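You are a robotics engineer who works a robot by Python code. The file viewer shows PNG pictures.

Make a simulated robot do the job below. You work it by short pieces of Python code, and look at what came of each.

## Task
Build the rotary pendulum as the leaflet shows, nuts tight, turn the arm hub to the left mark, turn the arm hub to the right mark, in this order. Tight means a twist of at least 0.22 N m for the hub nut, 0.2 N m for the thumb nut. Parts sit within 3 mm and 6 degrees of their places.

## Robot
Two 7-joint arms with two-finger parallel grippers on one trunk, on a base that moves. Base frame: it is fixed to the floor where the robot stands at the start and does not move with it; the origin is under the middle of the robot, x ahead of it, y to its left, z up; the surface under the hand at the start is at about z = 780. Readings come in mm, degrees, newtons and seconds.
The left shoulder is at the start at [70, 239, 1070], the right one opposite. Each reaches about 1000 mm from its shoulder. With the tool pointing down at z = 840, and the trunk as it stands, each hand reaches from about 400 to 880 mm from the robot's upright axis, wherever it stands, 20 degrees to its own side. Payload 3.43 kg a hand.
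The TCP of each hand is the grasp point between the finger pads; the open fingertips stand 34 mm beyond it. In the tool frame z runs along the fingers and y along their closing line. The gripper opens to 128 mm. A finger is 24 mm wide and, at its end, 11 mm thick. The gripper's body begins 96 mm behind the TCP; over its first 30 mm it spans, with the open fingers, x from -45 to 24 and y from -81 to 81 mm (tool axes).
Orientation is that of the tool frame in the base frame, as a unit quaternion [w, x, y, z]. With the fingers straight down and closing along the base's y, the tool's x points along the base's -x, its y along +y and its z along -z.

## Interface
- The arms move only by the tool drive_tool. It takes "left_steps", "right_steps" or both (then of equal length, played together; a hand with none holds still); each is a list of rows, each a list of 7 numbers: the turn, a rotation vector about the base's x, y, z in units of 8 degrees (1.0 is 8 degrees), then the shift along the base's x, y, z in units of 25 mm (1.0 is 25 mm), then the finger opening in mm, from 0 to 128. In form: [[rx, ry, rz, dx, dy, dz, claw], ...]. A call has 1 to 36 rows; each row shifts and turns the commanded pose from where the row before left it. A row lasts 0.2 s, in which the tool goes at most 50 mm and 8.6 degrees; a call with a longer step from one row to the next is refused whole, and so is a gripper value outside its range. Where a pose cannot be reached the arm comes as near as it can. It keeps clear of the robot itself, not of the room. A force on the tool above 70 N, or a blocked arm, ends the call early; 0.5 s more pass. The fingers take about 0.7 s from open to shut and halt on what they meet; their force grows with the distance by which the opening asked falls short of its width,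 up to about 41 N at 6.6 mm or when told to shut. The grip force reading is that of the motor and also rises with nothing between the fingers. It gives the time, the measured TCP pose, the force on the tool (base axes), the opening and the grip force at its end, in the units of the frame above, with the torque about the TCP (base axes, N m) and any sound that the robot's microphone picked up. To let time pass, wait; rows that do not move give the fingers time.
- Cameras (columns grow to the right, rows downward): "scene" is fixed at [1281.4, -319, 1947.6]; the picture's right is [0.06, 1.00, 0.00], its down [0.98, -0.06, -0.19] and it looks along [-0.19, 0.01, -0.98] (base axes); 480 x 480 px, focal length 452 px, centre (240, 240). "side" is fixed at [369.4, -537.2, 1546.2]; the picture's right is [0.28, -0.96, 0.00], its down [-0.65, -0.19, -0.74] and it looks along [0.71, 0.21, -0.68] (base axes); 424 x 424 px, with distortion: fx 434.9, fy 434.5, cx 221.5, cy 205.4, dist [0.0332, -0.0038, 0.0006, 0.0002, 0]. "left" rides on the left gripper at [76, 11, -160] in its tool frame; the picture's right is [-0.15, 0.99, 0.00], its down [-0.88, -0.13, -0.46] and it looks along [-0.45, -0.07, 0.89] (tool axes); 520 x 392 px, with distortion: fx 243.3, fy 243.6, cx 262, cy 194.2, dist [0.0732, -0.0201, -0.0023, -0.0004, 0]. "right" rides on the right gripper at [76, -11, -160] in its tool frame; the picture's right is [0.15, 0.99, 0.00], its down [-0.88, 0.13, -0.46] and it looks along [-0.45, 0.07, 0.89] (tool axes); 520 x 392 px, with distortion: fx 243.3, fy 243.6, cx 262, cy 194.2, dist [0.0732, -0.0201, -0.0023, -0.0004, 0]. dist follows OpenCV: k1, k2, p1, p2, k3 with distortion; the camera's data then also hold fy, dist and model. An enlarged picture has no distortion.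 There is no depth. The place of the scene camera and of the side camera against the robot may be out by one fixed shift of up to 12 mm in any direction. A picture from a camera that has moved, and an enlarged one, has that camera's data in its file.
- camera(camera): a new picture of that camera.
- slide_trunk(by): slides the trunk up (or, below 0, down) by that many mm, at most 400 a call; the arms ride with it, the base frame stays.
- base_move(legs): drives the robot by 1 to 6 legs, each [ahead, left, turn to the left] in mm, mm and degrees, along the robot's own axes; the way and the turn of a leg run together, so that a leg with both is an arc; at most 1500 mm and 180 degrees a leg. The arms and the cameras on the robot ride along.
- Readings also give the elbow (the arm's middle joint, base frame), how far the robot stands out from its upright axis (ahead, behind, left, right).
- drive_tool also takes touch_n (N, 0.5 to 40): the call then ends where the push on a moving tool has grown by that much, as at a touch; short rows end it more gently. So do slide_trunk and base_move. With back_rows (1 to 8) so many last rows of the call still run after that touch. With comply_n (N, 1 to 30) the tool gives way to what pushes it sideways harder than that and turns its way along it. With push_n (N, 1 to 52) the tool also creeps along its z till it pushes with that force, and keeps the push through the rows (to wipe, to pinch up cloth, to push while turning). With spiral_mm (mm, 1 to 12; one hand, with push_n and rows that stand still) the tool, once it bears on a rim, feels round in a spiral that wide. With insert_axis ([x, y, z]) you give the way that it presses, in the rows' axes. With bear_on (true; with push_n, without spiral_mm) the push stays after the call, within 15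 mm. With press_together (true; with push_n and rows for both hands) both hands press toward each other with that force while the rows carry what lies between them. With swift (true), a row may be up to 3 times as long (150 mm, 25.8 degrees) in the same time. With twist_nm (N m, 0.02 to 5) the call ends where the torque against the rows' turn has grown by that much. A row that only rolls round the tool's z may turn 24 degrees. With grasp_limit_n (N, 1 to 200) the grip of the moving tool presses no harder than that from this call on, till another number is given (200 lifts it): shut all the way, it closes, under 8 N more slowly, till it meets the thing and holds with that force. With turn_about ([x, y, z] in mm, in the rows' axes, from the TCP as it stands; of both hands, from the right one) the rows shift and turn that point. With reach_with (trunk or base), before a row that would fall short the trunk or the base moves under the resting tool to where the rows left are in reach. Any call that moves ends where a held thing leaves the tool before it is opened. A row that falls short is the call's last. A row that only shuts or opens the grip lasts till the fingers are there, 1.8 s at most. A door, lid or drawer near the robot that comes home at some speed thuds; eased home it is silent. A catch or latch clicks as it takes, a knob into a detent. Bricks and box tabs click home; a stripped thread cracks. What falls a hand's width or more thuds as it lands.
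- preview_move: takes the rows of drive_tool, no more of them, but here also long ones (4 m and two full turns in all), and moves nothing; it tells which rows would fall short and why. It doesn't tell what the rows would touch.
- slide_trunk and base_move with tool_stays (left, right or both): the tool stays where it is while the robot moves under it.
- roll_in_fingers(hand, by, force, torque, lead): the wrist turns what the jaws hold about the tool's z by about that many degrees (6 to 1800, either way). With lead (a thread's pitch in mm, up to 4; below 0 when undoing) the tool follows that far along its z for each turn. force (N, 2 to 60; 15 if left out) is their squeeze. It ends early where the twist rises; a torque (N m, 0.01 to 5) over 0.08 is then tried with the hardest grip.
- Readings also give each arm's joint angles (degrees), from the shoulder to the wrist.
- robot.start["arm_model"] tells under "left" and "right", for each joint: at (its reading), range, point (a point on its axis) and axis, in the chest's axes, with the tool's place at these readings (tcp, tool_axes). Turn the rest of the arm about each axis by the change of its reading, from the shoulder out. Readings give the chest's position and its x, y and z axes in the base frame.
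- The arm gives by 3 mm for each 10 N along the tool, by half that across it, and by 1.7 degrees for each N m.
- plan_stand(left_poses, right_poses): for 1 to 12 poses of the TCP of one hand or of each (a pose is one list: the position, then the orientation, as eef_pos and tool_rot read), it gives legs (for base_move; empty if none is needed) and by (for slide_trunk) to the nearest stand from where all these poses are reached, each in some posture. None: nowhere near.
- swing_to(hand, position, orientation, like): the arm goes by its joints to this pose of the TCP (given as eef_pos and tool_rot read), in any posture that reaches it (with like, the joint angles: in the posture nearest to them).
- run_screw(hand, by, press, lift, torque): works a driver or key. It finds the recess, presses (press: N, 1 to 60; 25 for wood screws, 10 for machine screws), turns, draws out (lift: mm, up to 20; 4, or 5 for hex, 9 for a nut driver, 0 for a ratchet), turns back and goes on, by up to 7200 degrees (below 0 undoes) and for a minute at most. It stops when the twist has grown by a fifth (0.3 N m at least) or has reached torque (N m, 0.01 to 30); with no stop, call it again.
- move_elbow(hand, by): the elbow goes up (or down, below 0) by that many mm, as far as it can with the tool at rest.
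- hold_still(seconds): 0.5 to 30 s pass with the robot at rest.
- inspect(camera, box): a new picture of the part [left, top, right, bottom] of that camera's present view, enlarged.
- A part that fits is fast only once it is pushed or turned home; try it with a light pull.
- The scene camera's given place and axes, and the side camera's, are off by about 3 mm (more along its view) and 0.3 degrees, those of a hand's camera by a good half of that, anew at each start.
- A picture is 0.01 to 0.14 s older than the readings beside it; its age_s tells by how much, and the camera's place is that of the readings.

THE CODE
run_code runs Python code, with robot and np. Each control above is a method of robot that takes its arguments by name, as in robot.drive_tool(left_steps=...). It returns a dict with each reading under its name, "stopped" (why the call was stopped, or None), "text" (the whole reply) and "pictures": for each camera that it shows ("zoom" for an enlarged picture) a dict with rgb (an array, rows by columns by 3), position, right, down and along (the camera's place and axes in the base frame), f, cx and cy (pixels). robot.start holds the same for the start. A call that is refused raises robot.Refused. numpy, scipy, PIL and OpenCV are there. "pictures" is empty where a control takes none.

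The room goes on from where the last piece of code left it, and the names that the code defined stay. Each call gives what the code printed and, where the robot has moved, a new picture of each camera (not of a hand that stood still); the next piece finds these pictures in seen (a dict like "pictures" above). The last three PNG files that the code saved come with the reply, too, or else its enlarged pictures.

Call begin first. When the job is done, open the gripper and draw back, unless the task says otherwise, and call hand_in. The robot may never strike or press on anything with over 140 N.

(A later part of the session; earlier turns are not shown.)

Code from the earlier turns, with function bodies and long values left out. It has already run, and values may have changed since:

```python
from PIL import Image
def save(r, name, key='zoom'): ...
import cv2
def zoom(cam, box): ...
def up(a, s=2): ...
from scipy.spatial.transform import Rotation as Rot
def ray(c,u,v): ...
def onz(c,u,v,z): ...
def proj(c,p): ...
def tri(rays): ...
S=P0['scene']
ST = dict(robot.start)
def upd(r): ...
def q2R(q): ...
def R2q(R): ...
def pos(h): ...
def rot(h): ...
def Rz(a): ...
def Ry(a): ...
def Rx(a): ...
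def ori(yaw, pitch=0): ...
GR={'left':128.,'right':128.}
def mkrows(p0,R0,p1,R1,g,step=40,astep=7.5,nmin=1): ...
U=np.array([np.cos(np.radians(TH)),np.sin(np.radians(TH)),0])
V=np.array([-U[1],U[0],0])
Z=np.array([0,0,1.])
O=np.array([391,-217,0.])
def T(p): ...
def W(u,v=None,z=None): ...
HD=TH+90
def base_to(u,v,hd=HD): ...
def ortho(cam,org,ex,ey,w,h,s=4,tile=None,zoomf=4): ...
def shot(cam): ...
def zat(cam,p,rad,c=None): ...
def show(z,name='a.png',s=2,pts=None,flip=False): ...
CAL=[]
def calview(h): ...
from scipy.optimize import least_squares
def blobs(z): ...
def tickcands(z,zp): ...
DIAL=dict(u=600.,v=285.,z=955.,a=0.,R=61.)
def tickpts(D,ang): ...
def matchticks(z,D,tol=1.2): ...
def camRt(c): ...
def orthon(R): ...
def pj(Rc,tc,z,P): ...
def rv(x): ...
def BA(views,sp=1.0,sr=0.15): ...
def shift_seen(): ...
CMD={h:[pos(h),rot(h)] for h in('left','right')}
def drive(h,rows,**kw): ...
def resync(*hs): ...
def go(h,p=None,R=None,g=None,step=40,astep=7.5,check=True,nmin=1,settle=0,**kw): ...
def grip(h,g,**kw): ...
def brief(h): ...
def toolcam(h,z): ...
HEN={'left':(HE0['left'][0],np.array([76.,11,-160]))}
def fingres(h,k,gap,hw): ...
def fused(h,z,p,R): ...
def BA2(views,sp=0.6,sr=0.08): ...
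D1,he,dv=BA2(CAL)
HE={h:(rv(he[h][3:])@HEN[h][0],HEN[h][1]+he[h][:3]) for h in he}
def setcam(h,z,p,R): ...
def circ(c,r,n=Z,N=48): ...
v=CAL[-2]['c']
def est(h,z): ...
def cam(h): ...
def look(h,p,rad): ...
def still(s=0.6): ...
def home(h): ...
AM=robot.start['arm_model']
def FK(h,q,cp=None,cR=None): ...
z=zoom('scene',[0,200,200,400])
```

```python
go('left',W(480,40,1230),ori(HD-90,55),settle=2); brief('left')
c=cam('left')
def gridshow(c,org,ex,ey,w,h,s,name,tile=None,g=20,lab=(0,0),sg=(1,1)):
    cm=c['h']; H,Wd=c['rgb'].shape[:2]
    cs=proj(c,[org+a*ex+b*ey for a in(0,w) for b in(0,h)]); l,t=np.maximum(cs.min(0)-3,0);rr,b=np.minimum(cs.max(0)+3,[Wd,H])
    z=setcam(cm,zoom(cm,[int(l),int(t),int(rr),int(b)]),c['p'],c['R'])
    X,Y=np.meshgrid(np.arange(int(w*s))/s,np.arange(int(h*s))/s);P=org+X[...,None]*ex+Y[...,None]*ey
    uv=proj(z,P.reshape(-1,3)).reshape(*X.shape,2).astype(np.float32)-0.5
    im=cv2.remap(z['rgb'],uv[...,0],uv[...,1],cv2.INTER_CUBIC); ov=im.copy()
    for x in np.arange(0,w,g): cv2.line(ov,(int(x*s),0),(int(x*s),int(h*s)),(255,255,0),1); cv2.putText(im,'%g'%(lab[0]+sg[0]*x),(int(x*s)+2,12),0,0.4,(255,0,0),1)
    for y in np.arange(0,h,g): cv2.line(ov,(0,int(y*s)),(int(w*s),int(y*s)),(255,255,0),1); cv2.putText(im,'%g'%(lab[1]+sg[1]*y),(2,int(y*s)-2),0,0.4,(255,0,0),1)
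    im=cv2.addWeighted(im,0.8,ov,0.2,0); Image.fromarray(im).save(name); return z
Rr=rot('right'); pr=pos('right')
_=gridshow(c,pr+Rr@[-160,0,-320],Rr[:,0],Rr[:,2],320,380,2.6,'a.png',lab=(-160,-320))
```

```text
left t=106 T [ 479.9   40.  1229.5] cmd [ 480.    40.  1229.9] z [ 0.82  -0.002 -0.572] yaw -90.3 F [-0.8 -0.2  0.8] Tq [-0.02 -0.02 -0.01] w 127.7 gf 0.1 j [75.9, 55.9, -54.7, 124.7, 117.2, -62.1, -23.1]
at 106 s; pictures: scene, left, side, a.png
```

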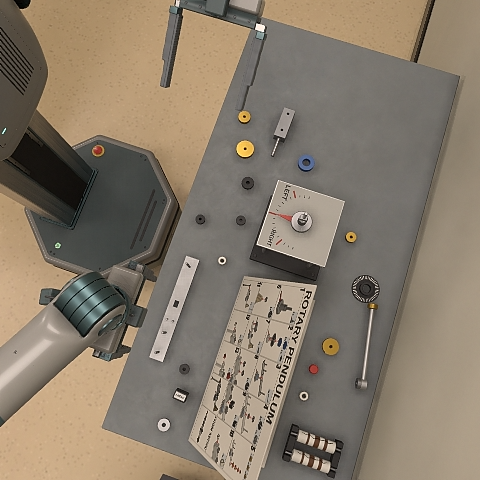

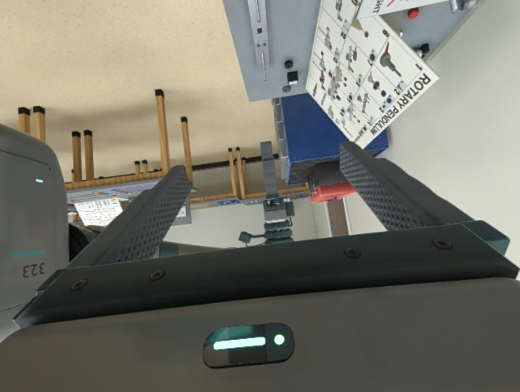

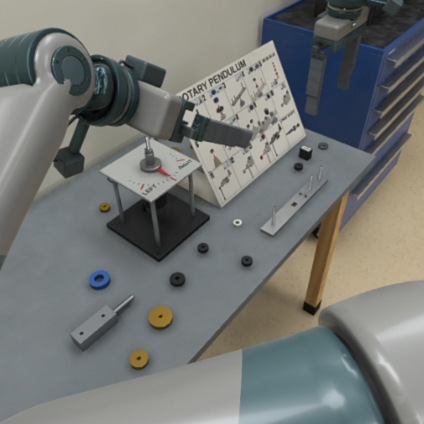

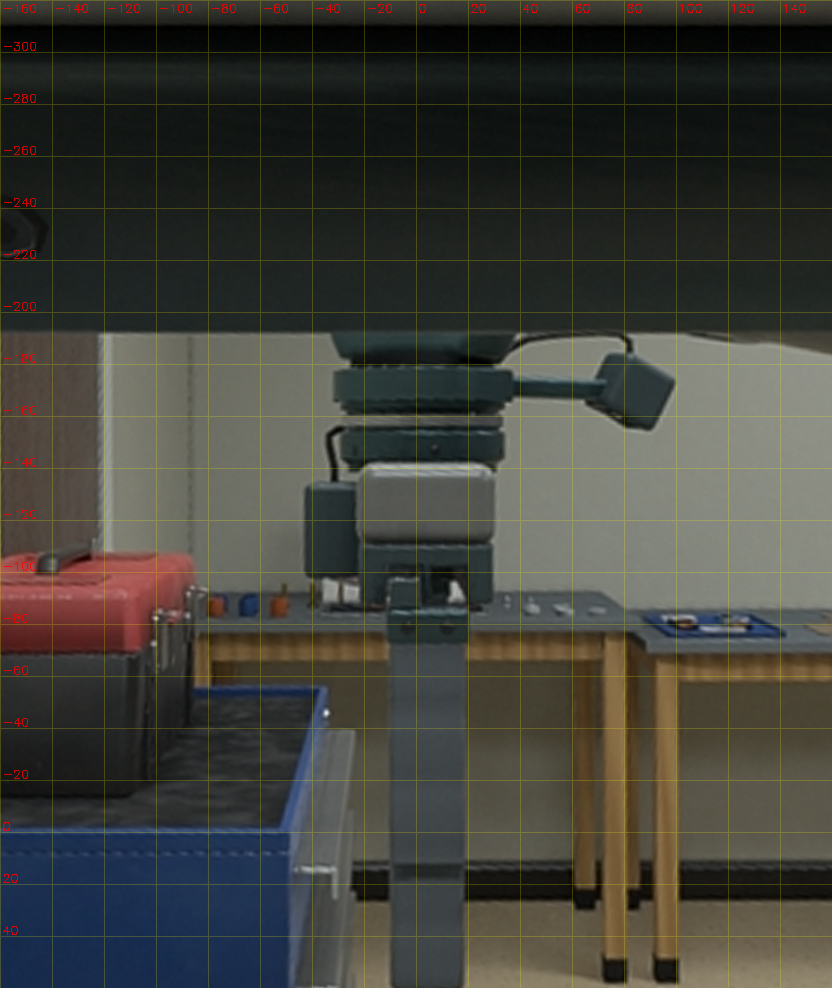

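```python
def Tn(P): P=np.atleast_2d(P)-O; return np.stack([P@U,P@V,P[:,2]],1)
def boxpts(x,y,z,n=4): return np.array([[a,b,c] for a in np.linspace(*x,n) for b in np.linspace(*y,n+2) for c in np.linspace(*z,n)])
def toolpts(w):
    return {'body':boxpts((-24,24),(-83,83),(-142,-80)),'box':boxpts((-45,-24),(-22,22),(-138,-96),3),'cam':boxpts((40,100),(-30,30),(-190,-152),3),
            'fing':np.vstack([boxpts((-12,12),(s*w/2,s*(w/2+18)),(-80,15),3) for s in(-1,1)])}
def dbox(P,lo,hi):
    d=np.maximum(np.array(lo)-P,P-np.array(hi)); return np.linalg.norm(np.maximum(d,0),axis=1)+np.minimum(d.max(1),0)
def dpoly(Q,poly):
    poly=np.array(poly,float); best=np.full(len(Q),1e9); ins=np.ones(len(Q),bool)
    for a,b in zip(poly,np.roll(poly,-1,0)):
        e=b-a; t=np.clip((Q-a)@e/(e@e),0,1); best=np.minimum(best,np.linalg.norm(Q-a-t[:,None]*e,axis=1)); ins&=(e[0]*(Q-a)[:,1]-e[1]*(Q-a)[:,0])>0
    return np.where(ins,-best,best)
WALL=610
def dleaf(P):
    d=dpoly(P[:,1:],[(198,780),(378,780),(356,1053),(346,1053)]); du=np.maximum(731-P[:,0],P[:,0]-1160)
    return np.where((d>0)&(du>0),np.hypot(d,du),np.maximum(d,du))
OBS={'leaf':dleaf,'wall':lambda P:WALL-P[:,1],'stand':lambda P:dbox(P,(519,206,780),(682,369,956)),'shaft':lambda P:dbox(P,(590,277,950),(611,298,1037)),
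     'table':lambda P:dbox(P,(0,-5,700),(1200,605,780)),'other':lambda P:dbox(P,(1015,410,780),(1140,570,850)),'cab':lambda P:dbox(P,(1230,20,0),(2400,620,1250))}
def seg(a,b,n=8): return np.linspace(a,b,n)
def armparts(h,q=None,p=None,R=None,w=None):
    out={}
    if q is not None:
        pp,RR,P,A=FK(h,q); 
        if p is None: p,R=pp,RR
        out['upper']=(seg(P[1],P[3]),65); out['fore']=(seg(P[3],P[5],12),53); out['wrist']=(seg(P[5]-28*A[5],P[5]+28*A[5],3),50)
    else: out['wrist']=(np.array([p-236*R[:,2]]),65)
    out['flange']=(seg(p-236*R[:,2],p-165*R[:,2],4),38)
    for k,v in toolpts(GR[h] if w is None else w).items(): out[k]=(p+v@R.T,0)
    return out
def clear(h,q='now',p=None,R=None,w=None,n=4,pr=True):
    if isinstance(q,str): q=ST[h+'_joint angles']; p,R=pos(h),rot(h)
    res=[]
    for k,(P,r) in armparts(h,q,p,R,w).items():
        Pt=Tn(P)
        for o,f in OBS.items(): res.append((round(float(f(Pt).min()-r)),k,o))
    res.sort()
    if pr: print(h,'clear',res[:n])
    return res
home('left'); clear('left'); clear('right')
r=upd(robot.slide_trunk(by=130)); resync(); 
go('left',W(400,0,1200),ori(HD)); go('right',W(850,0,1200),ori(HD))
brief('left'); brief('right')
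r=base_to(700,-230); resync(); brief('left'); brief('right'); print(ST['stands out'],T(ST['chest position']))
```

```text
left clear [(218, 'fing', 'stand'), (275, 'fing', 'shaft'), (283, 'body', 'stand'), (301, 'body', 'shaft')]
right clear [(149, 'upper', 'cab'), (153, 'fore', 'cab'), (247, 'body', 'cab'), (248, 'fing', 'cab')]
left t=114 T [ 400.2    0.7 1200.1] cmd [ 400.1    0.1 1200. ] z [ 0.006 -0.002 -1.   ] yaw 0.2 F [-0.2 -0.5 -0.6] Tq [ 0.05  0.01 -0.02] w 127.7 gf 0.0 j [86.4, 46.7, -80.3, 134.1, 93.0, -96.4, 87.8]
right t=114 T [ 849.2    1.8 1200.7] cmd [ 849.8    0.5 1200.2] z [ 0.001  0.002 -1.   ] yaw -0.1 F [ 0.3  0.4 -0.8] Tq [0.02 0.02 0.01] w 127.5 gf 0.2 j [111.1, 54.2, -110.9, 134.3, -84.0, 78.9, -102.9]
base [ 698.755 -233.68     0.   ] 67.7 None
left t=117 T [ 507.7  209.8 1199. ] cmd [ 507.7  209.8 1199. ] z [ 0.004 -0.005 -1.   ] yaw 0.2 F [ 0.1 -0.7  1. ] Tq [0.01 0.02 0.02] w 127.7 gf 0.0 j [86.3, 46.7, -80.4, 134.0, 93.0, -96.4, 87.7]
right t=117 T [ 957.7  209.9 1200.7] cmd [ 957.7  209.9 1200.7] z [ 0.  0. -1.] yaw 0.1 F [-0.   0.3  0.7] Tq [-0.02  0.02  0.01] w 127.5 gf 0.1 j [111.1, 54.2, -111.0, 134.3, -84.0, 79.0, -103.0]
[489.0, 299.0, 602.0, 648.0] [ 703.015 -224.503 1411.5  ]
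at 117 s; pictures: scene, right, left, side
```

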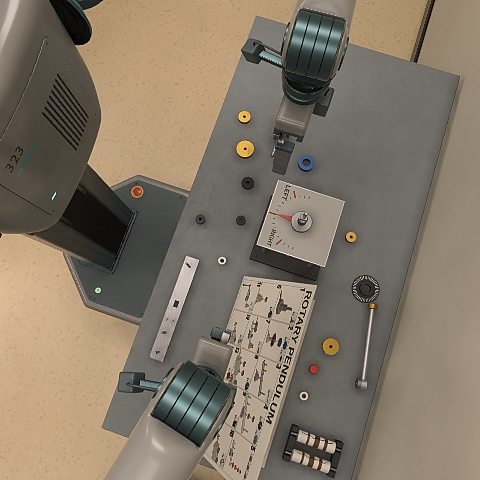

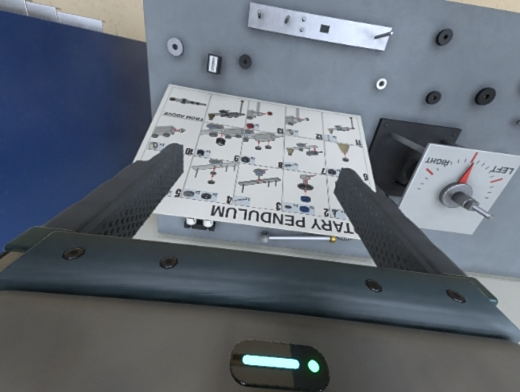

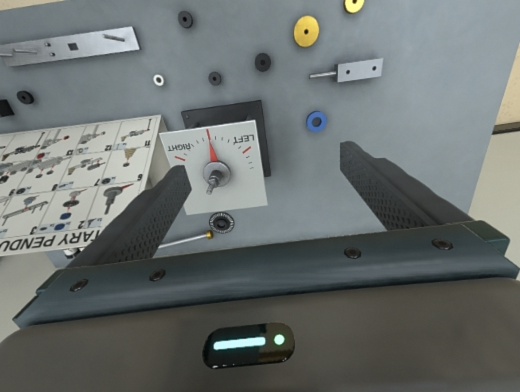

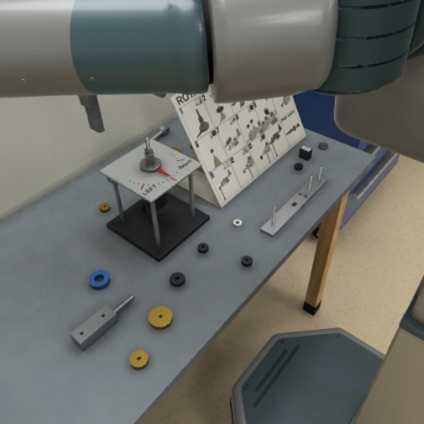

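```python
go('left',W(600,470,1150),ori(HD-60),g=100); clear('left')
go('left',W(600,480,1030),ori(HD-90,10),settle=2); brief('left'); clear('left'); print(T(ST['left_elbow']))
VA=look('left',W(667,507,790),55); show(VA,'a.png',pts=[circ(W(667,507,785),36)])
VP=look('left',W(850,500,790),110); show(VP,'b.png')
```

```text
left clear [(57, 'body', 'wall'), (72, 'wrist', 'wall'), (76, 'fing', 'wall'), (92, 'fore', 'wall')]
left t=121 T [ 600.8  479.6 1031. ] cmd [ 600.2  479.9 1030.2] z [ 0.175 -0.    -0.985] yaw -89.9 F [-0.1  0.2  0.3] Tq [-0.04 -0.01  0.04] w 99.8 gf 0.2 j [73.8, 22.8, -84.0, 71.6, 82.6, -77.5, -42.1]
left clear [(47, 'body', 'wall'), (62, 'fing', 'wall'), (62, 'wrist', 'wall'), (72, 'fing', 'stand')]
[ 326.163  230.981 1305.9  ]
at 121 s; pictures: scene, left, side, a.png, b.png
```

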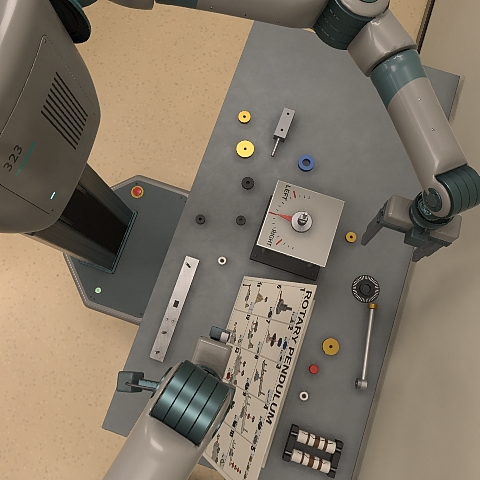

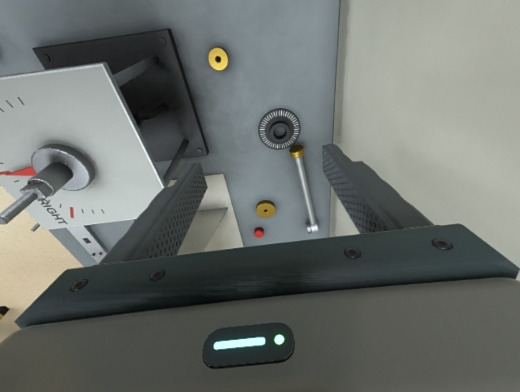

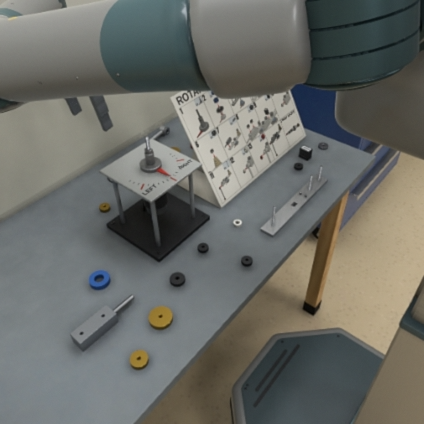

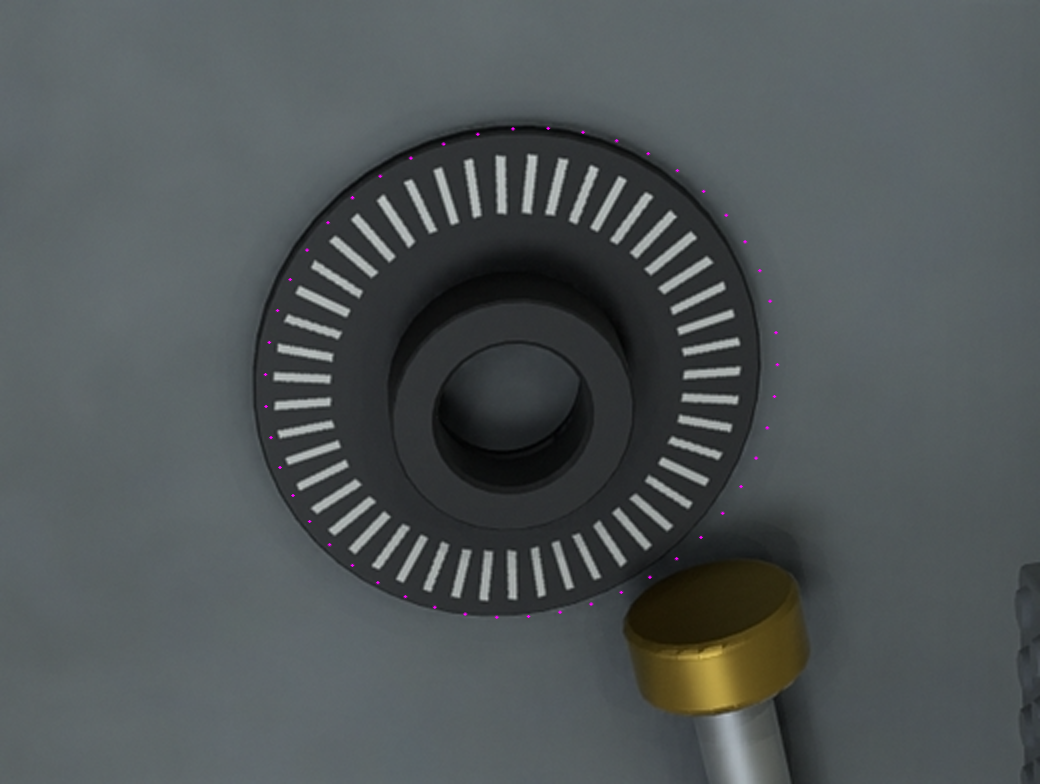

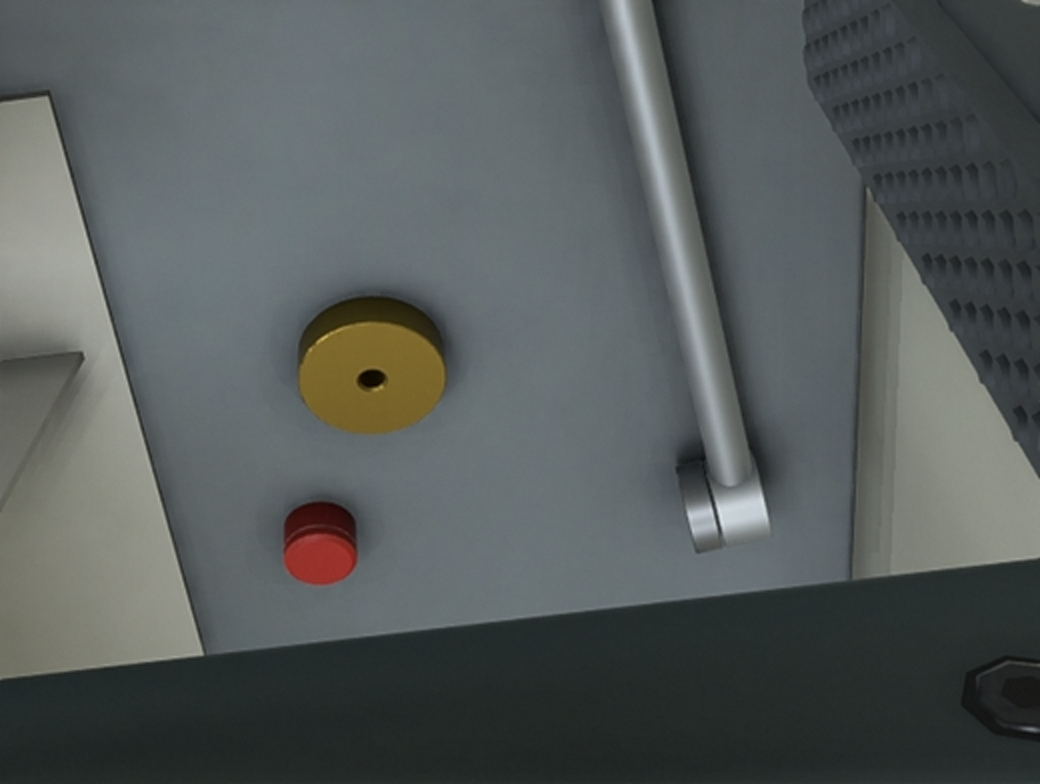

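```python
print('wall',T(onz(S,428,0,0)),T(onz(S,411,60,0)),'table back',T(onz(VP,866/2,200/2,780)),T(onz(VP,852/2,570/2,780)),'foot',T(onz(VP,25,47,782)),T(onz(VP,102,327,782)),'gusset',T(onz(VP,42,177,782)))
def prep(z):
    if '_f' not in z: z['_f']=cv2.GaussianBlur(np.sqrt(z['rgb'].astype(np.float32)+8),(0,0),0.9)
    return z['_f']
def edges(z,P,Pout,rng,thr=0.05,sign=0):
    """P: 3D points on the outline, Pout: points a little outward. returns found image points, normals, strengths"""
    f=prep(z); q=np.atleast_2d(proj(z,P)); tg=np.roll(q,-1,0)-np.roll(q,1,0) if Pout is None else None
    if Pout is None: n=np.stack([tg[:,1],-tg[:,0]],1); n*=np.sign(((q-q.mean(0))*n).sum())
    else: n=np.atleast_2d(proj(z,Pout))-q
    n/=np.linalg.norm(n,axis=1)[:,None]
    s=np.arange(-rng-1,rng+1.01,0.25); X=(q[:,None]+s[None,:,None]*n[:,None]).astype(np.float32)-0.5
    tv=np.stack([-n[:,1],n[:,0]],1)[:,None].astype(np.float32)
    I=sum(cv2.remap(f,(X+k*tv)[...,0].copy(),(X+k*tv)[...,1].copy(),cv2.INTER_LINEAR,borderMode=cv2.BORDER_REPLICATE) for k in(-1.5,0,1.5))/3
    G=(I[:,8:]-I[:,:-8])/2; g=np.linalg.norm(G,axis=2)/np.sqrt(3); ss=s[4:-4]
    if sign: g=g*(np.sign(G.sum(2))==sign)
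    k=g.argmax(1); ok=(k>0)&(k<len(ss)-1)&(g.max(1)>thr)
    H,Wd=f.shape[:2]; E=q+ss[k][:,None]*n; ok&=(E[:,0]>2)&(E[:,0]<Wd-2)&(E[:,1]>2)&(E[:,1]<H-2)
    return E,n,ok,g.max(1)
def fitcirc(views,c,r,n=Z,free='xyzr',rngs=(8,4,2.5),mask=None,sign=0,N=72,thr=0.05,pr=True,B=None):
    """fit a circle; x,y,z free along the rows of B (default: U,V,Z)"""
    B=np.stack([U,V,Z]) if B is None else B; c=np.array(c,float); idx=['xyzr'.index(k) for k in free]
    for rng in rngs:
        obs=[]
        for z in views:
            P=circ(c,r,n,N); E,nn,ok,g=edges(z,P,None,rng,thr,sign)
            if mask is not None: ok&=mask(z,P-c)
            obs.append((z,E,nn,ok))
        def f(x):
            y=np.zeros(4); y[idx]=x; P=circ(c+y[:3]@B,r+y[3],n,N)
            return np.concatenate([((proj(z,P)-E)*nn).sum(1)[ok] for z,E,nn,ok in obs])
        s=least_squares(f,np.zeros(len(idx)),loss='soft_l1',f_scale=1.0); s=least_squares(f,s.x,loss='cauchy',f_scale=0.5)
        y=np.zeros(4); y[idx]=s.x; c=c+y[:3]@B; r=r+y[3]
    inl=np.abs(s.fun)<0.8
    if pr: print('circle',T(c).round(2),'d=%.2f'%(2*r),'inl %d/%d'%(inl.sum(),N*len(views)),'rms %.2f'%np.sqrt(np.mean(s.fun[inl]**2)))
    return c,r
go('left',W(660,500,960),ori(HD-20,0),settle=2); brief('left'); clear('left')
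VB=look('left',W(667,505,790),50)
c1,r1=fitcirc([VA,VB],W(667,505,783),35.5)
c2,r2=fitcirc([VA,VB],c1+[0,0,11],16.5)
c3,r3=fitcirc([VA,VB],c2,11)
show(VA,'a.png',pts=[circ(c1,r1),circ(c2,r2),circ(c3,r3)]);show(VB,'b.png',pts=[circ(c1,r1),circ(c2,r2),circ(c3,r3)])
```

```text
wall [-929.99   605.941    0.   ] [-587.656  608.921   -0.   ] table back [803.887 595.631 780.   ] [947.143 595.111 780.   ] foot [736.669 391.625 782.   ] [949.452 390.073 782.   ] gusset [821.036 380.775 782.   ]
left t=124 T [659.2 498.3 961.8] cmd [659.8 499.6 960.5] z [ 0.004  0.001 -1.   ] yaw -19.9 F [ 0.6 -0.3  0. ] Tq [ 0.03  0.01 -0.01] w 99.8 gf 0.1 j [69.7, 7.1, -84.4, 52.3, 72.1, -79.8, 26.1]
left clear [(46, 'wrist', 'wall'), (61, 'body', 'wall'), (62, 'box', 'wall'), (63, 'fore', 'wall')]
circle [667.99 504.84 780.56] d=72.42 inl 97/144 rms 0.38
circle [667.82 504.63 792.94] d=33.16 inl 77/144 rms 0.33
circle [667.58 504.24 794.7 ] d=22.38 inl 90/144 rms 0.20
at 123 s; pictures: scene, left, side, a.png, b.png
```

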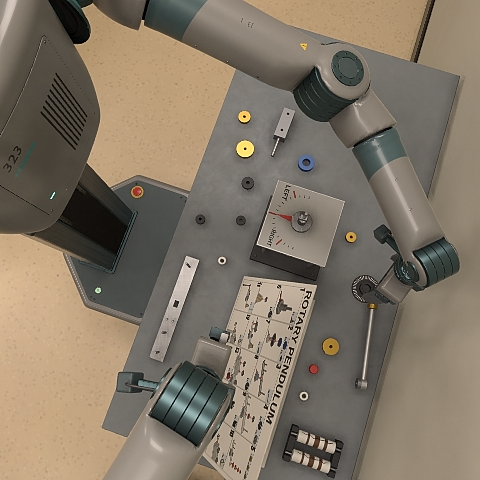

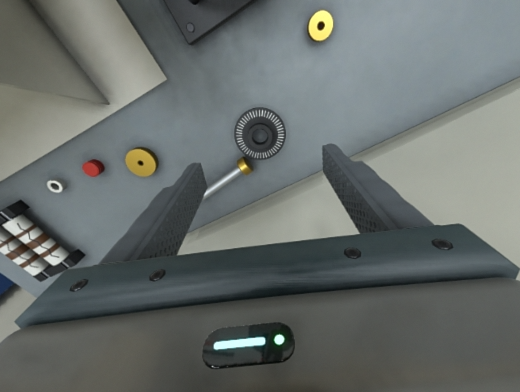

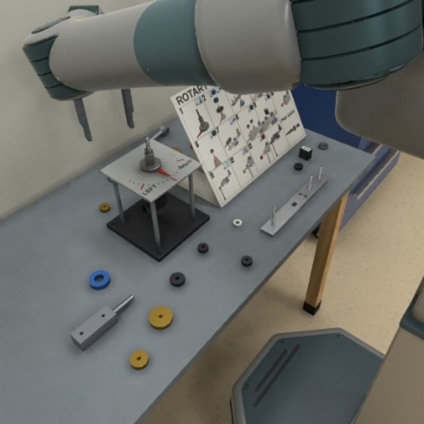

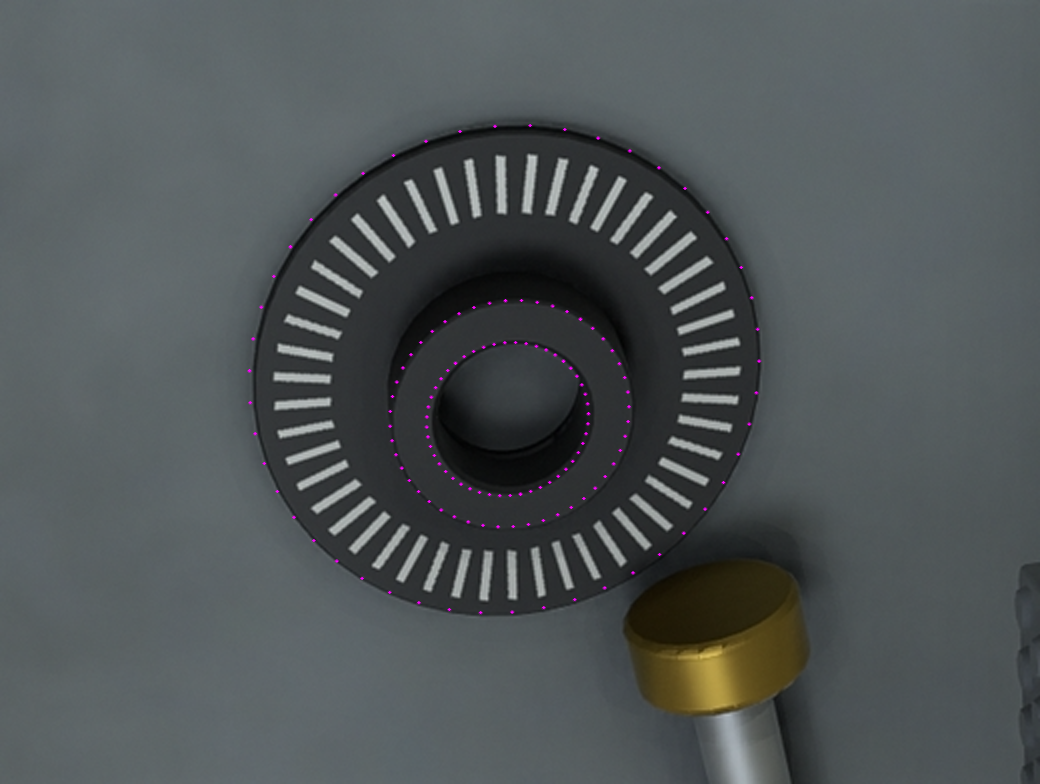

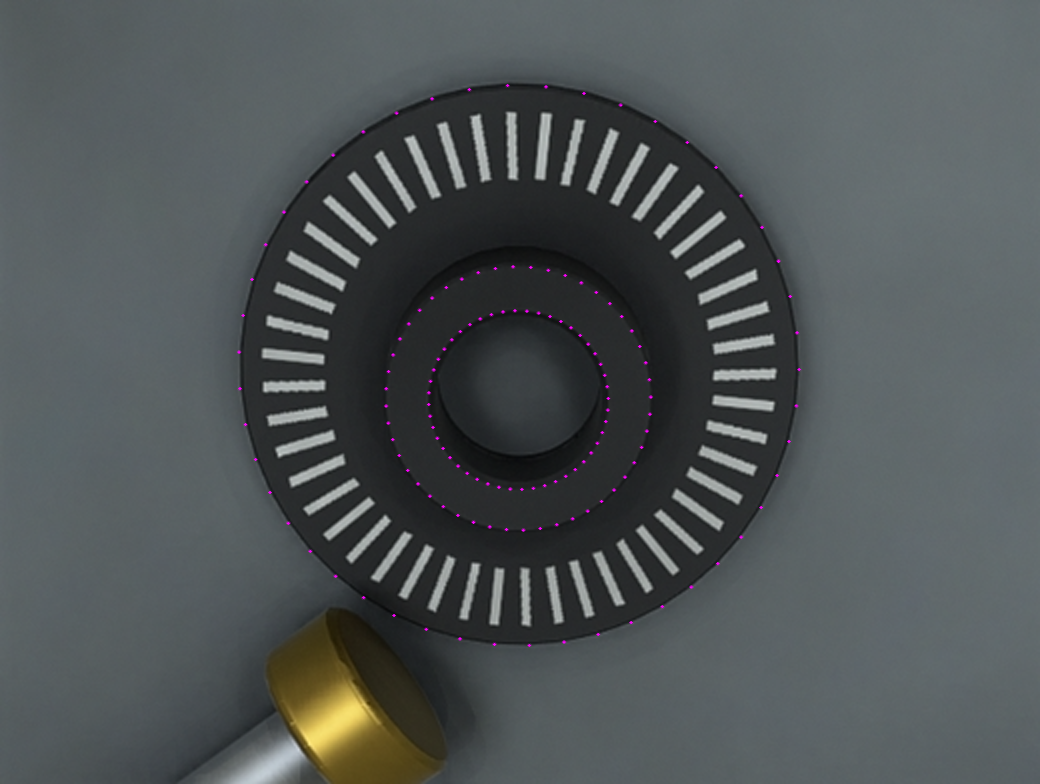

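```python
WALL=608
Rg=ori(HD-20)
go('left',W(667.8,504.5,860),Rg,g=52,step=25,settle=3); clear('left')
def intool(z,p): return z['R'].T@(np.array(p)-z['p'])
VC=look('left',W(667.8,504.5,790),42); c3,_=fitcirc([VC],W(667.6,504.3,794),11.15,free='xy'); print(intool(VC,c3))
d=c3-VC['p']; tgt=CMD['left'][0]+[d[0],d[1],0]; tgt[2]=820
go('left',tgt,step=8,touch_n=5,settle=2); brief('left'); clear('left')
VC=look('left',W(667.8,504.5,790),42); c3,_=fitcirc([VC],W(667.6,504.3,794),11.15,free='xy'); print(intool(VC,c3)); show(VC,'a.png',pts=[circ(c3,11.15)])
```

```text
left clear [(43, 'wrist', 'wall'), (52, 'body', 'wall'), (53, 'box', 'wall'), (54, 'fore', 'wall')]
circle [667.93 504.57 794.  ] d=22.30 inl 70/72 rms 0.22
[-0.085  0.388 65.272]
Traceback (most recent call last):
  File "code29", line 7, in <module>
    go('left',tgt,step=8,touch_n=5,settle=2); brief('left'); clear('left')
    ~~^^^^^^^^^^^^^^^^^^^^^^^^^^^^^^^^^^^^^^
  File "code19", line 24, in go
    if 'every row is in reach' not in t: raise RuntimeError('preview: '+t)
                                         ^^^^^^^^^^^^^^^^^^^^^^^^^^^^^^^^^
RuntimeError: preview: left hand would fall short: row 3, 4, 5 (row 3: the arm is stretched; short by 5.0 mm and 0.0 degrees; the last pose is in reach with the trunk moved by -50.0 mm; with reach_with the robot looks for a place from which the rows are in reach)
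at 125 s; pictures: scene, left, side, 309_zoom.png
```

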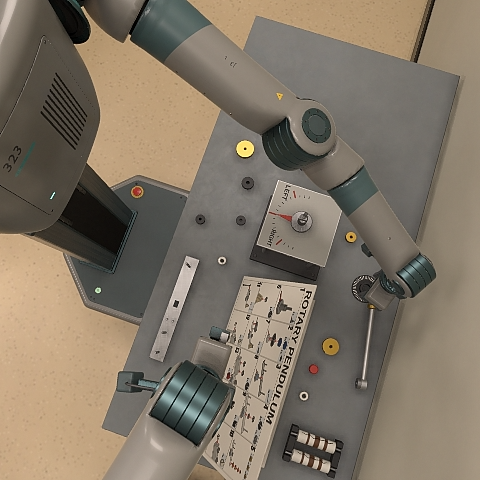

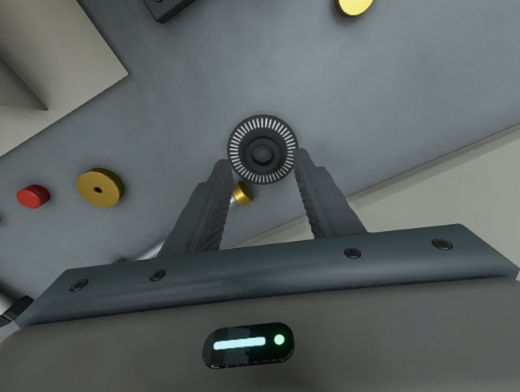

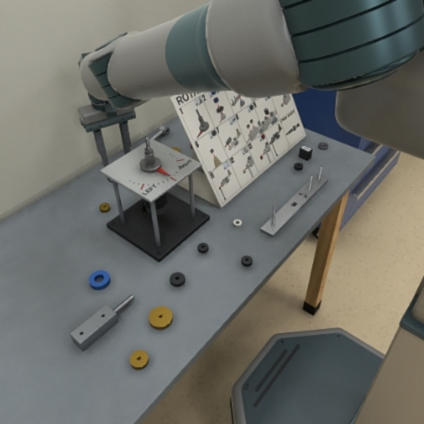

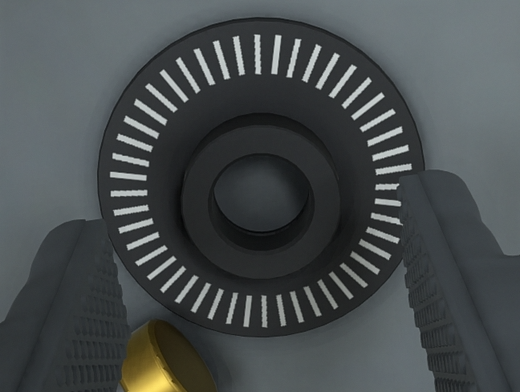

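```python
r=upd(robot.slide_trunk(by=-90,tool_stays='both')); print(r['stopped']); resync(); brief('left'); clear('left'); clear('right')
go('left',W(667.9,504.5,840),Rg,step=10,settle=3)
VC=look('left',W(667.8,504.5,790),42); c3,_=fitcirc([VC],W(667.6,504.3,794),11.15,free='xy'); print(intool(VC,c3))
d=c3-VC['p']; tgt=CMD['left'][0]+[d[0],d[1],0]; tgt[2]=820
go('left',tgt,step=5,touch_n=5,settle=2); brief('left'); clear('left')
VC=look('left',W(667.8,504.5,790),42); c3,_=fitcirc([VC],W(667.6,504.3,794),11.15,free='xy'); print(intool(VC,c3)); show(VC,'a.png',pts=[circ(c3,11.15)])
```

```text
None
left t=127 T [667.3 503.5 862.4] cmd [667.3 503.5 862.4] z [ 0.003  0.    -1.   ] yaw -19.9 F [-0.6 -0.9  0.3] Tq [-0.03 -0.02  0.  ] w 52.0 gf 0.1 j [69.4, 4.9, -85.3, 48.0, 72.7, -78.2, 24.3]
left clear [(39, 'wrist', 'wall'), (54, 'body', 'wall'), (55, 'box', 'wall'), (55, 'fore', 'wall')]
right clear [(112, 'upper', 'cab'), (150, 'fore', 'cab'), (182, 'fing', 'leaf'), (191, 'fing', 'cab')]
circle [667.4 505.2 794. ] d=22.30 inl 59/72 rms 0.43
[-0.556  1.823 45.554]
left t=131 T [666.7 506.  820.3] cmd [666.7 505.6 820.1] z [ 0.003 -0.003 -1.   ] yaw -20.0 F [ 0.2  0.3 -0.5] Tq [-0.02 -0.04  0.03] w 52.0 gf 0.1 j [66.5, 1.6, -85.0, 39.4, 71.5, -74.4, 19.5]
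left clear [(25, 'fing', 'table'), (37, 'cam', 'stand'), (37, 'wrist', 'wall'), (46, 'fore', 'shaft')]
circle [667.86 505.34 794.  ] d=22.30 inl 55/72 rms 0.35
[ 0.2   -0.935 25.756]
at 131 s; pictures: scene, left, side, a.png
```

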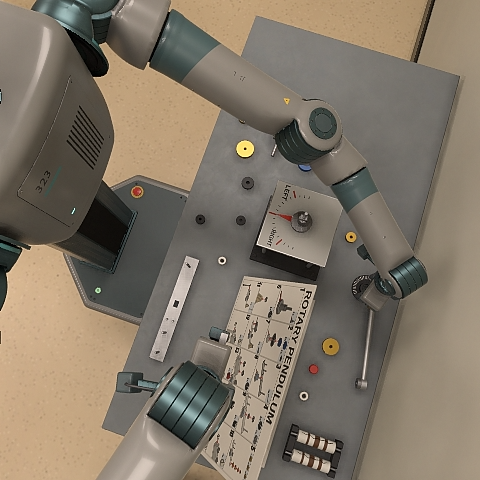

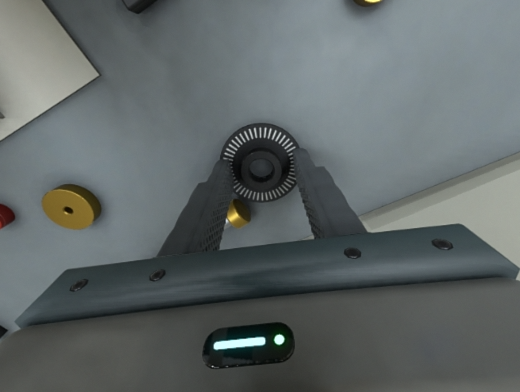

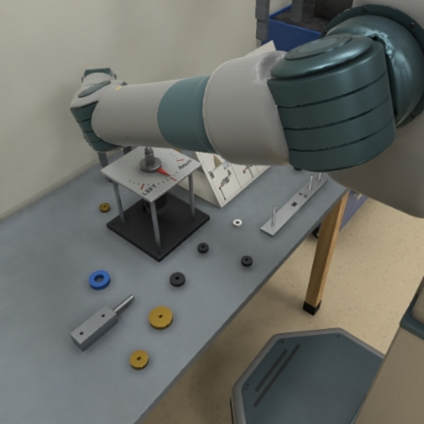

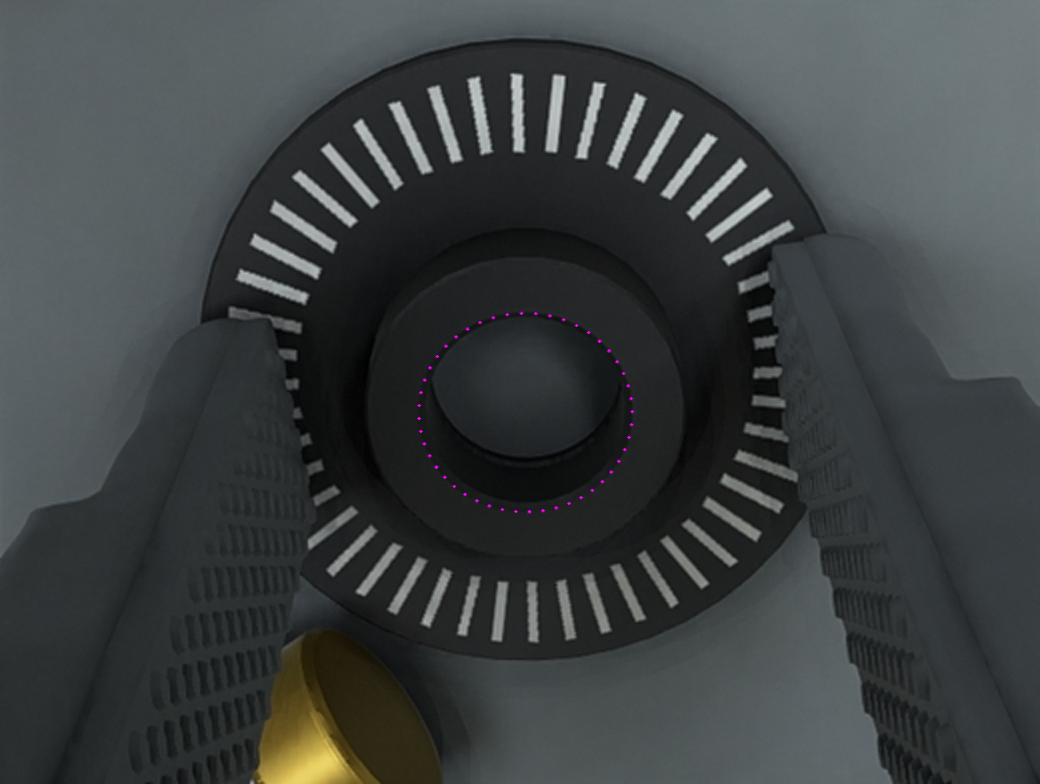

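```python
def rel(h,du=0,dv=0,dz=0,**kw): return go(h,CMD[h][0]+du*U+dv*V+dz*Z,**kw)
rel('left',0.8,-0.5,-1,touch_n=5,step=2)
grip('left',0); still(); brief('left')
rel('left',-4,-3,2.5,step=3); brief('left')
rel('left',0,0,40,step=10); brief('left')
go('left',W(660,498,1100),step=30); clear('left'); brief('left')
```

```text
left t=133 T [666.8 504.9 817.6] cmd [667.4 505.1 818.6] z [-0.001  0.004 -1.   ] yaw -19.8 F [-0.1 -0.5  0.1] Tq [-0.03  0.03  0.01] w 32.5 gf 40.8 j [66.3, 1.8, -85.2, 40.2, 71.0, -74.3, 20.3]
left t=134 T [663.9 502.2 820.6] cmd [663.5 502.1 821. ] z [-0.002  0.007 -1.   ] yaw -20.0 F [0.3 0.2 0.6] Tq [-0.01 -0.04 -0.03] w 32.5 gf 40.7 j [66.3, 2.9, -85.2, 42.4, 70.7, -74.6, 21.3]
left t=136 T [663.1 501.7 860.9] cmd [663.4 502.  861. ] z [-0.001 -0.001 -1.   ] yaw -20.0 F [-0.6 -0.3 -0.5] Tq [-0.01 -0.02  0.  ] w 32.5 gf 41.1 j [69.3, 5.5, -85.5, 48.9, 72.6, -78.3, 24.6]
left clear [(41, 'wrist', 'wall'), (59, 'body', 'wall'), (60, 'box', 'wall'), (61, 'fore', 'wall')]
left t=138 T [ 659.   497.9 1098.1] cmd [ 659.7  498.  1099.5] z [-0.003 -0.003 -1.   ] yaw -19.9 F [ 0.2 -0.3 -0.3] Tq [-0.    0.01 -0.01] w 32.5 gf 40.8 j [86.0, 11.3, -79.4, 64.8, 82.2, -97.1, 32.9]
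at 138 s; pictures: scene, left, side
```

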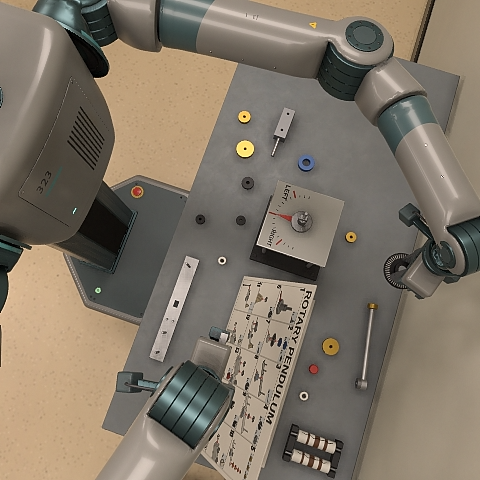

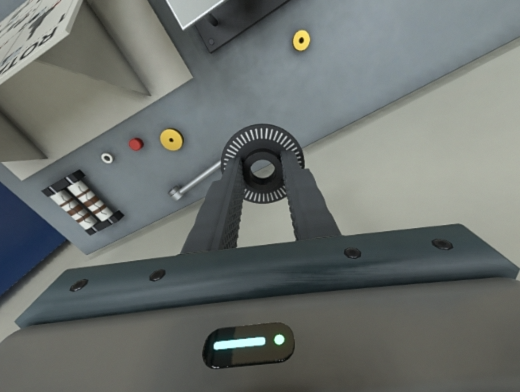

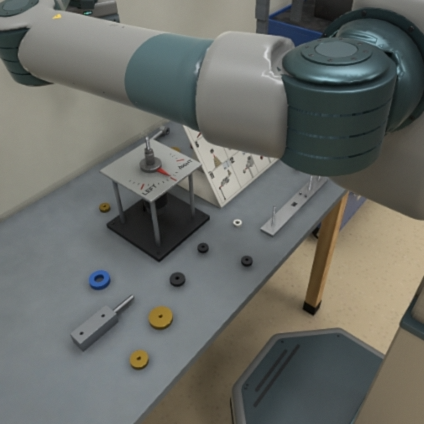

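```python
HUB=W(DIAL['u'],DIAL['v'],0)
def dialfix(h,pr=True):
    """tool pose refined by the dial's ticks"""
    z=look(h,W(600,268,955),72); an,uv=matchticks(z,DIAL); p0,R0=z['p'],z['R']
    if len(an)<4: print('few ticks',len(an)); return p0,R0
    def f(e):
        R=rv(e[3:])@R0; return np.r_[((pj(R@HE[h][0],p0+e[:3]+R@HE[h][1],z,tickpts(DIAL,an))-uv)/0.2).ravel(),e[:3]/0.6,e[3:]/0.08]
    s=least_squares(f,np.zeros(6),loss='soft_l1',f_scale=1.5)
    if pr: print('dialfix',len(an),s.x.round(2),'rms %.2f'%np.sqrt(np.mean(s.fun**2)))
    return p0+s.x[:3],rv(s.x[3:])@R0
def lookp(h,P,rad,pose):
    c=setcam(h,shot(h),*pose); z=zat(h,P,rad,c); return setcam(h,z,*pose)
def held(h,c,r,rad=None,free='xy',n=Z,**kw):
    """fit a circle on the held part, in the tool frame"""
    z=lookp(h,np.array(c,float),rad or max(r*1.6,20),(np.zeros(3),np.eye(3)))
    c,r=fitcirc([z],c,r,n=n,free=free,B=np.eye(3),pr=False,**kw); print('held',c.round(2),'d %.2f'%(2*r)); return c,r,z
go('left',HUB+[0,0,1092],ori(HD-20),settle=3); clear('left'); clear('right')
cb,rb,z=held('left',[0,0,24.6],11.15,rad=42); show(z,'a.png',pts=[circ(cb,rb)])
p,R=dialfix('left'); print(T(p),T(p+R@cb))
```

```text
left clear [(40, 'fing', 'shaft'), (121, 'fing', 'stand'), (124, 'fing', 'leaf'), (135, 'body', 'shaft')]
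right clear [(112, 'upper', 'cab'), (150, 'fore', 'cab'), (182, 'fing', 'leaf'), (191, 'fing', 'cab')]
held [-0.62  0.03 24.6 ] d 22.30
dialfix 13 [ 0.4   0.1   0.03  0.01 -0.02 -0.04] rms 0.83
[ 601.002  287.597 1090.922] [ 601.148  288.153 1066.32 ]
at 140 s; pictures: scene, left, side, a.png
```

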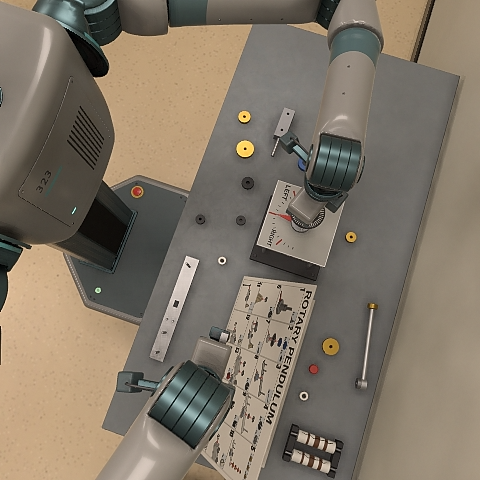

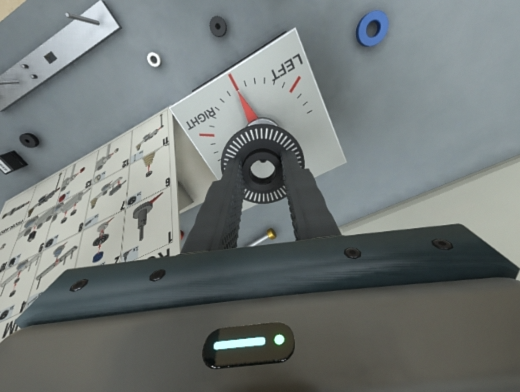

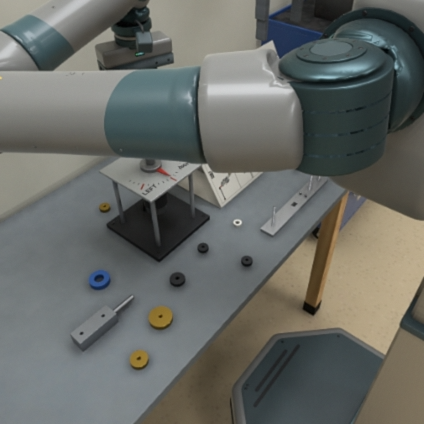

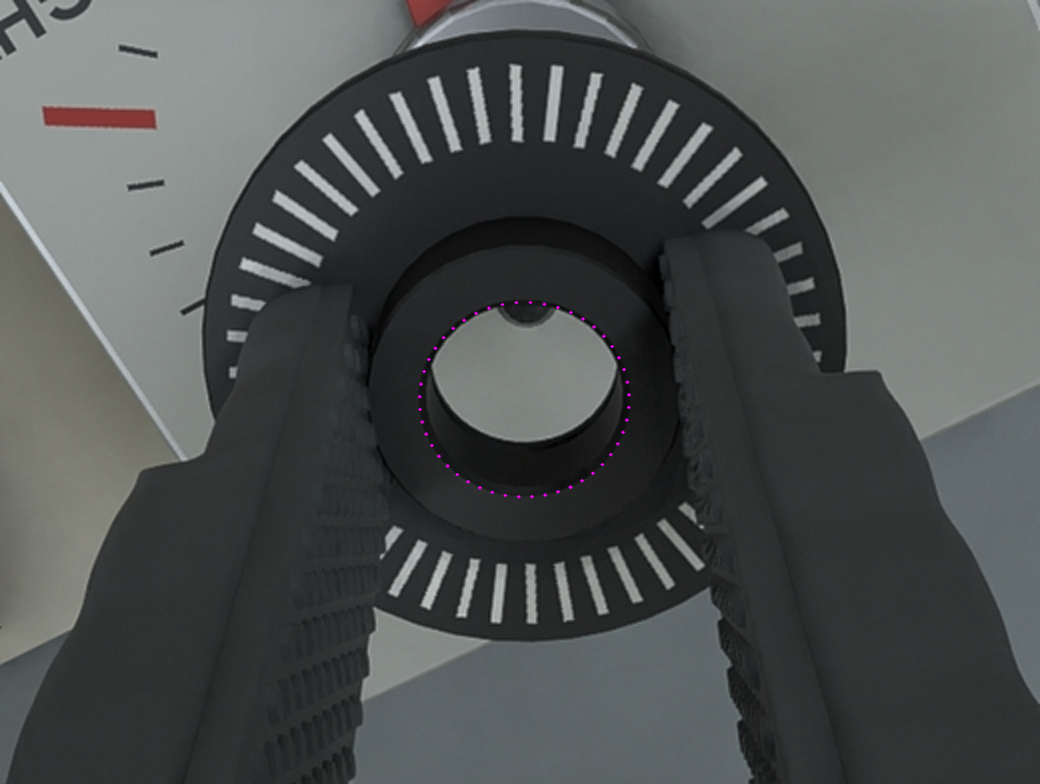

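```python
def align(h,ct,target,z,tol=0.45,it=4,Rw=None):
    """bring tool-frame point ct over target (xy), with TCP at height z"""
    for i in range(it):
        p,R=dialfix(h,pr=False); e=np.array(target)-(p+R@ct); e[2]=0
        print('  err',np.array([e@U,e@V]).round(2),'z %.1f'%p[2])
        dz=0 if z is None else z-p[2]
        if np.linalg.norm(e)<tol and abs(dz)<1.5: break
        go(h,CMD[h][0]+e*(1 if np.linalg.norm(e)>1.5 else 0.8)+[0,0,dz],Rw,step=10,settle=3,touch_n=6,check=False)
        if ST['stopped']: break
    return p,R
p,R=align('left',cb,HUB,1048)
go('left',CMD['left'][0]+[0,0,-46],step=4,touch_n=6); brief('left')
```

```text
err [-0.5  -0.47] z 1090.9
  err [0.28 0.85] z 1048.7
  err [-0.31 -0.38] z 1048.7
  err [-0.43 -0.14] z 1047.9
STOPPED: stopped in row 12 (left hand): the force on the tool changed by as much as was asked; the commanded pose now lies on the row's line, as far along as the tool got
left t=149 T [ 598.4  287.3 1005.7] cmd [ 598.4  287.3 1005.7] z [ 0.003 -0.003 -1.   ] yaw -19.9 F [ 0.9 -1.2 -0.9] Tq [ 0.   -0.03  0.02] w 32.5 gf 40.9 j [73.2, 31.1, -82.0, 115.1, 76.6, -95.1, 62.5]
at 149 s; pictures: scene, left, side, 344_zoom.png, 347_zoom.png, 350_zoom.png
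```

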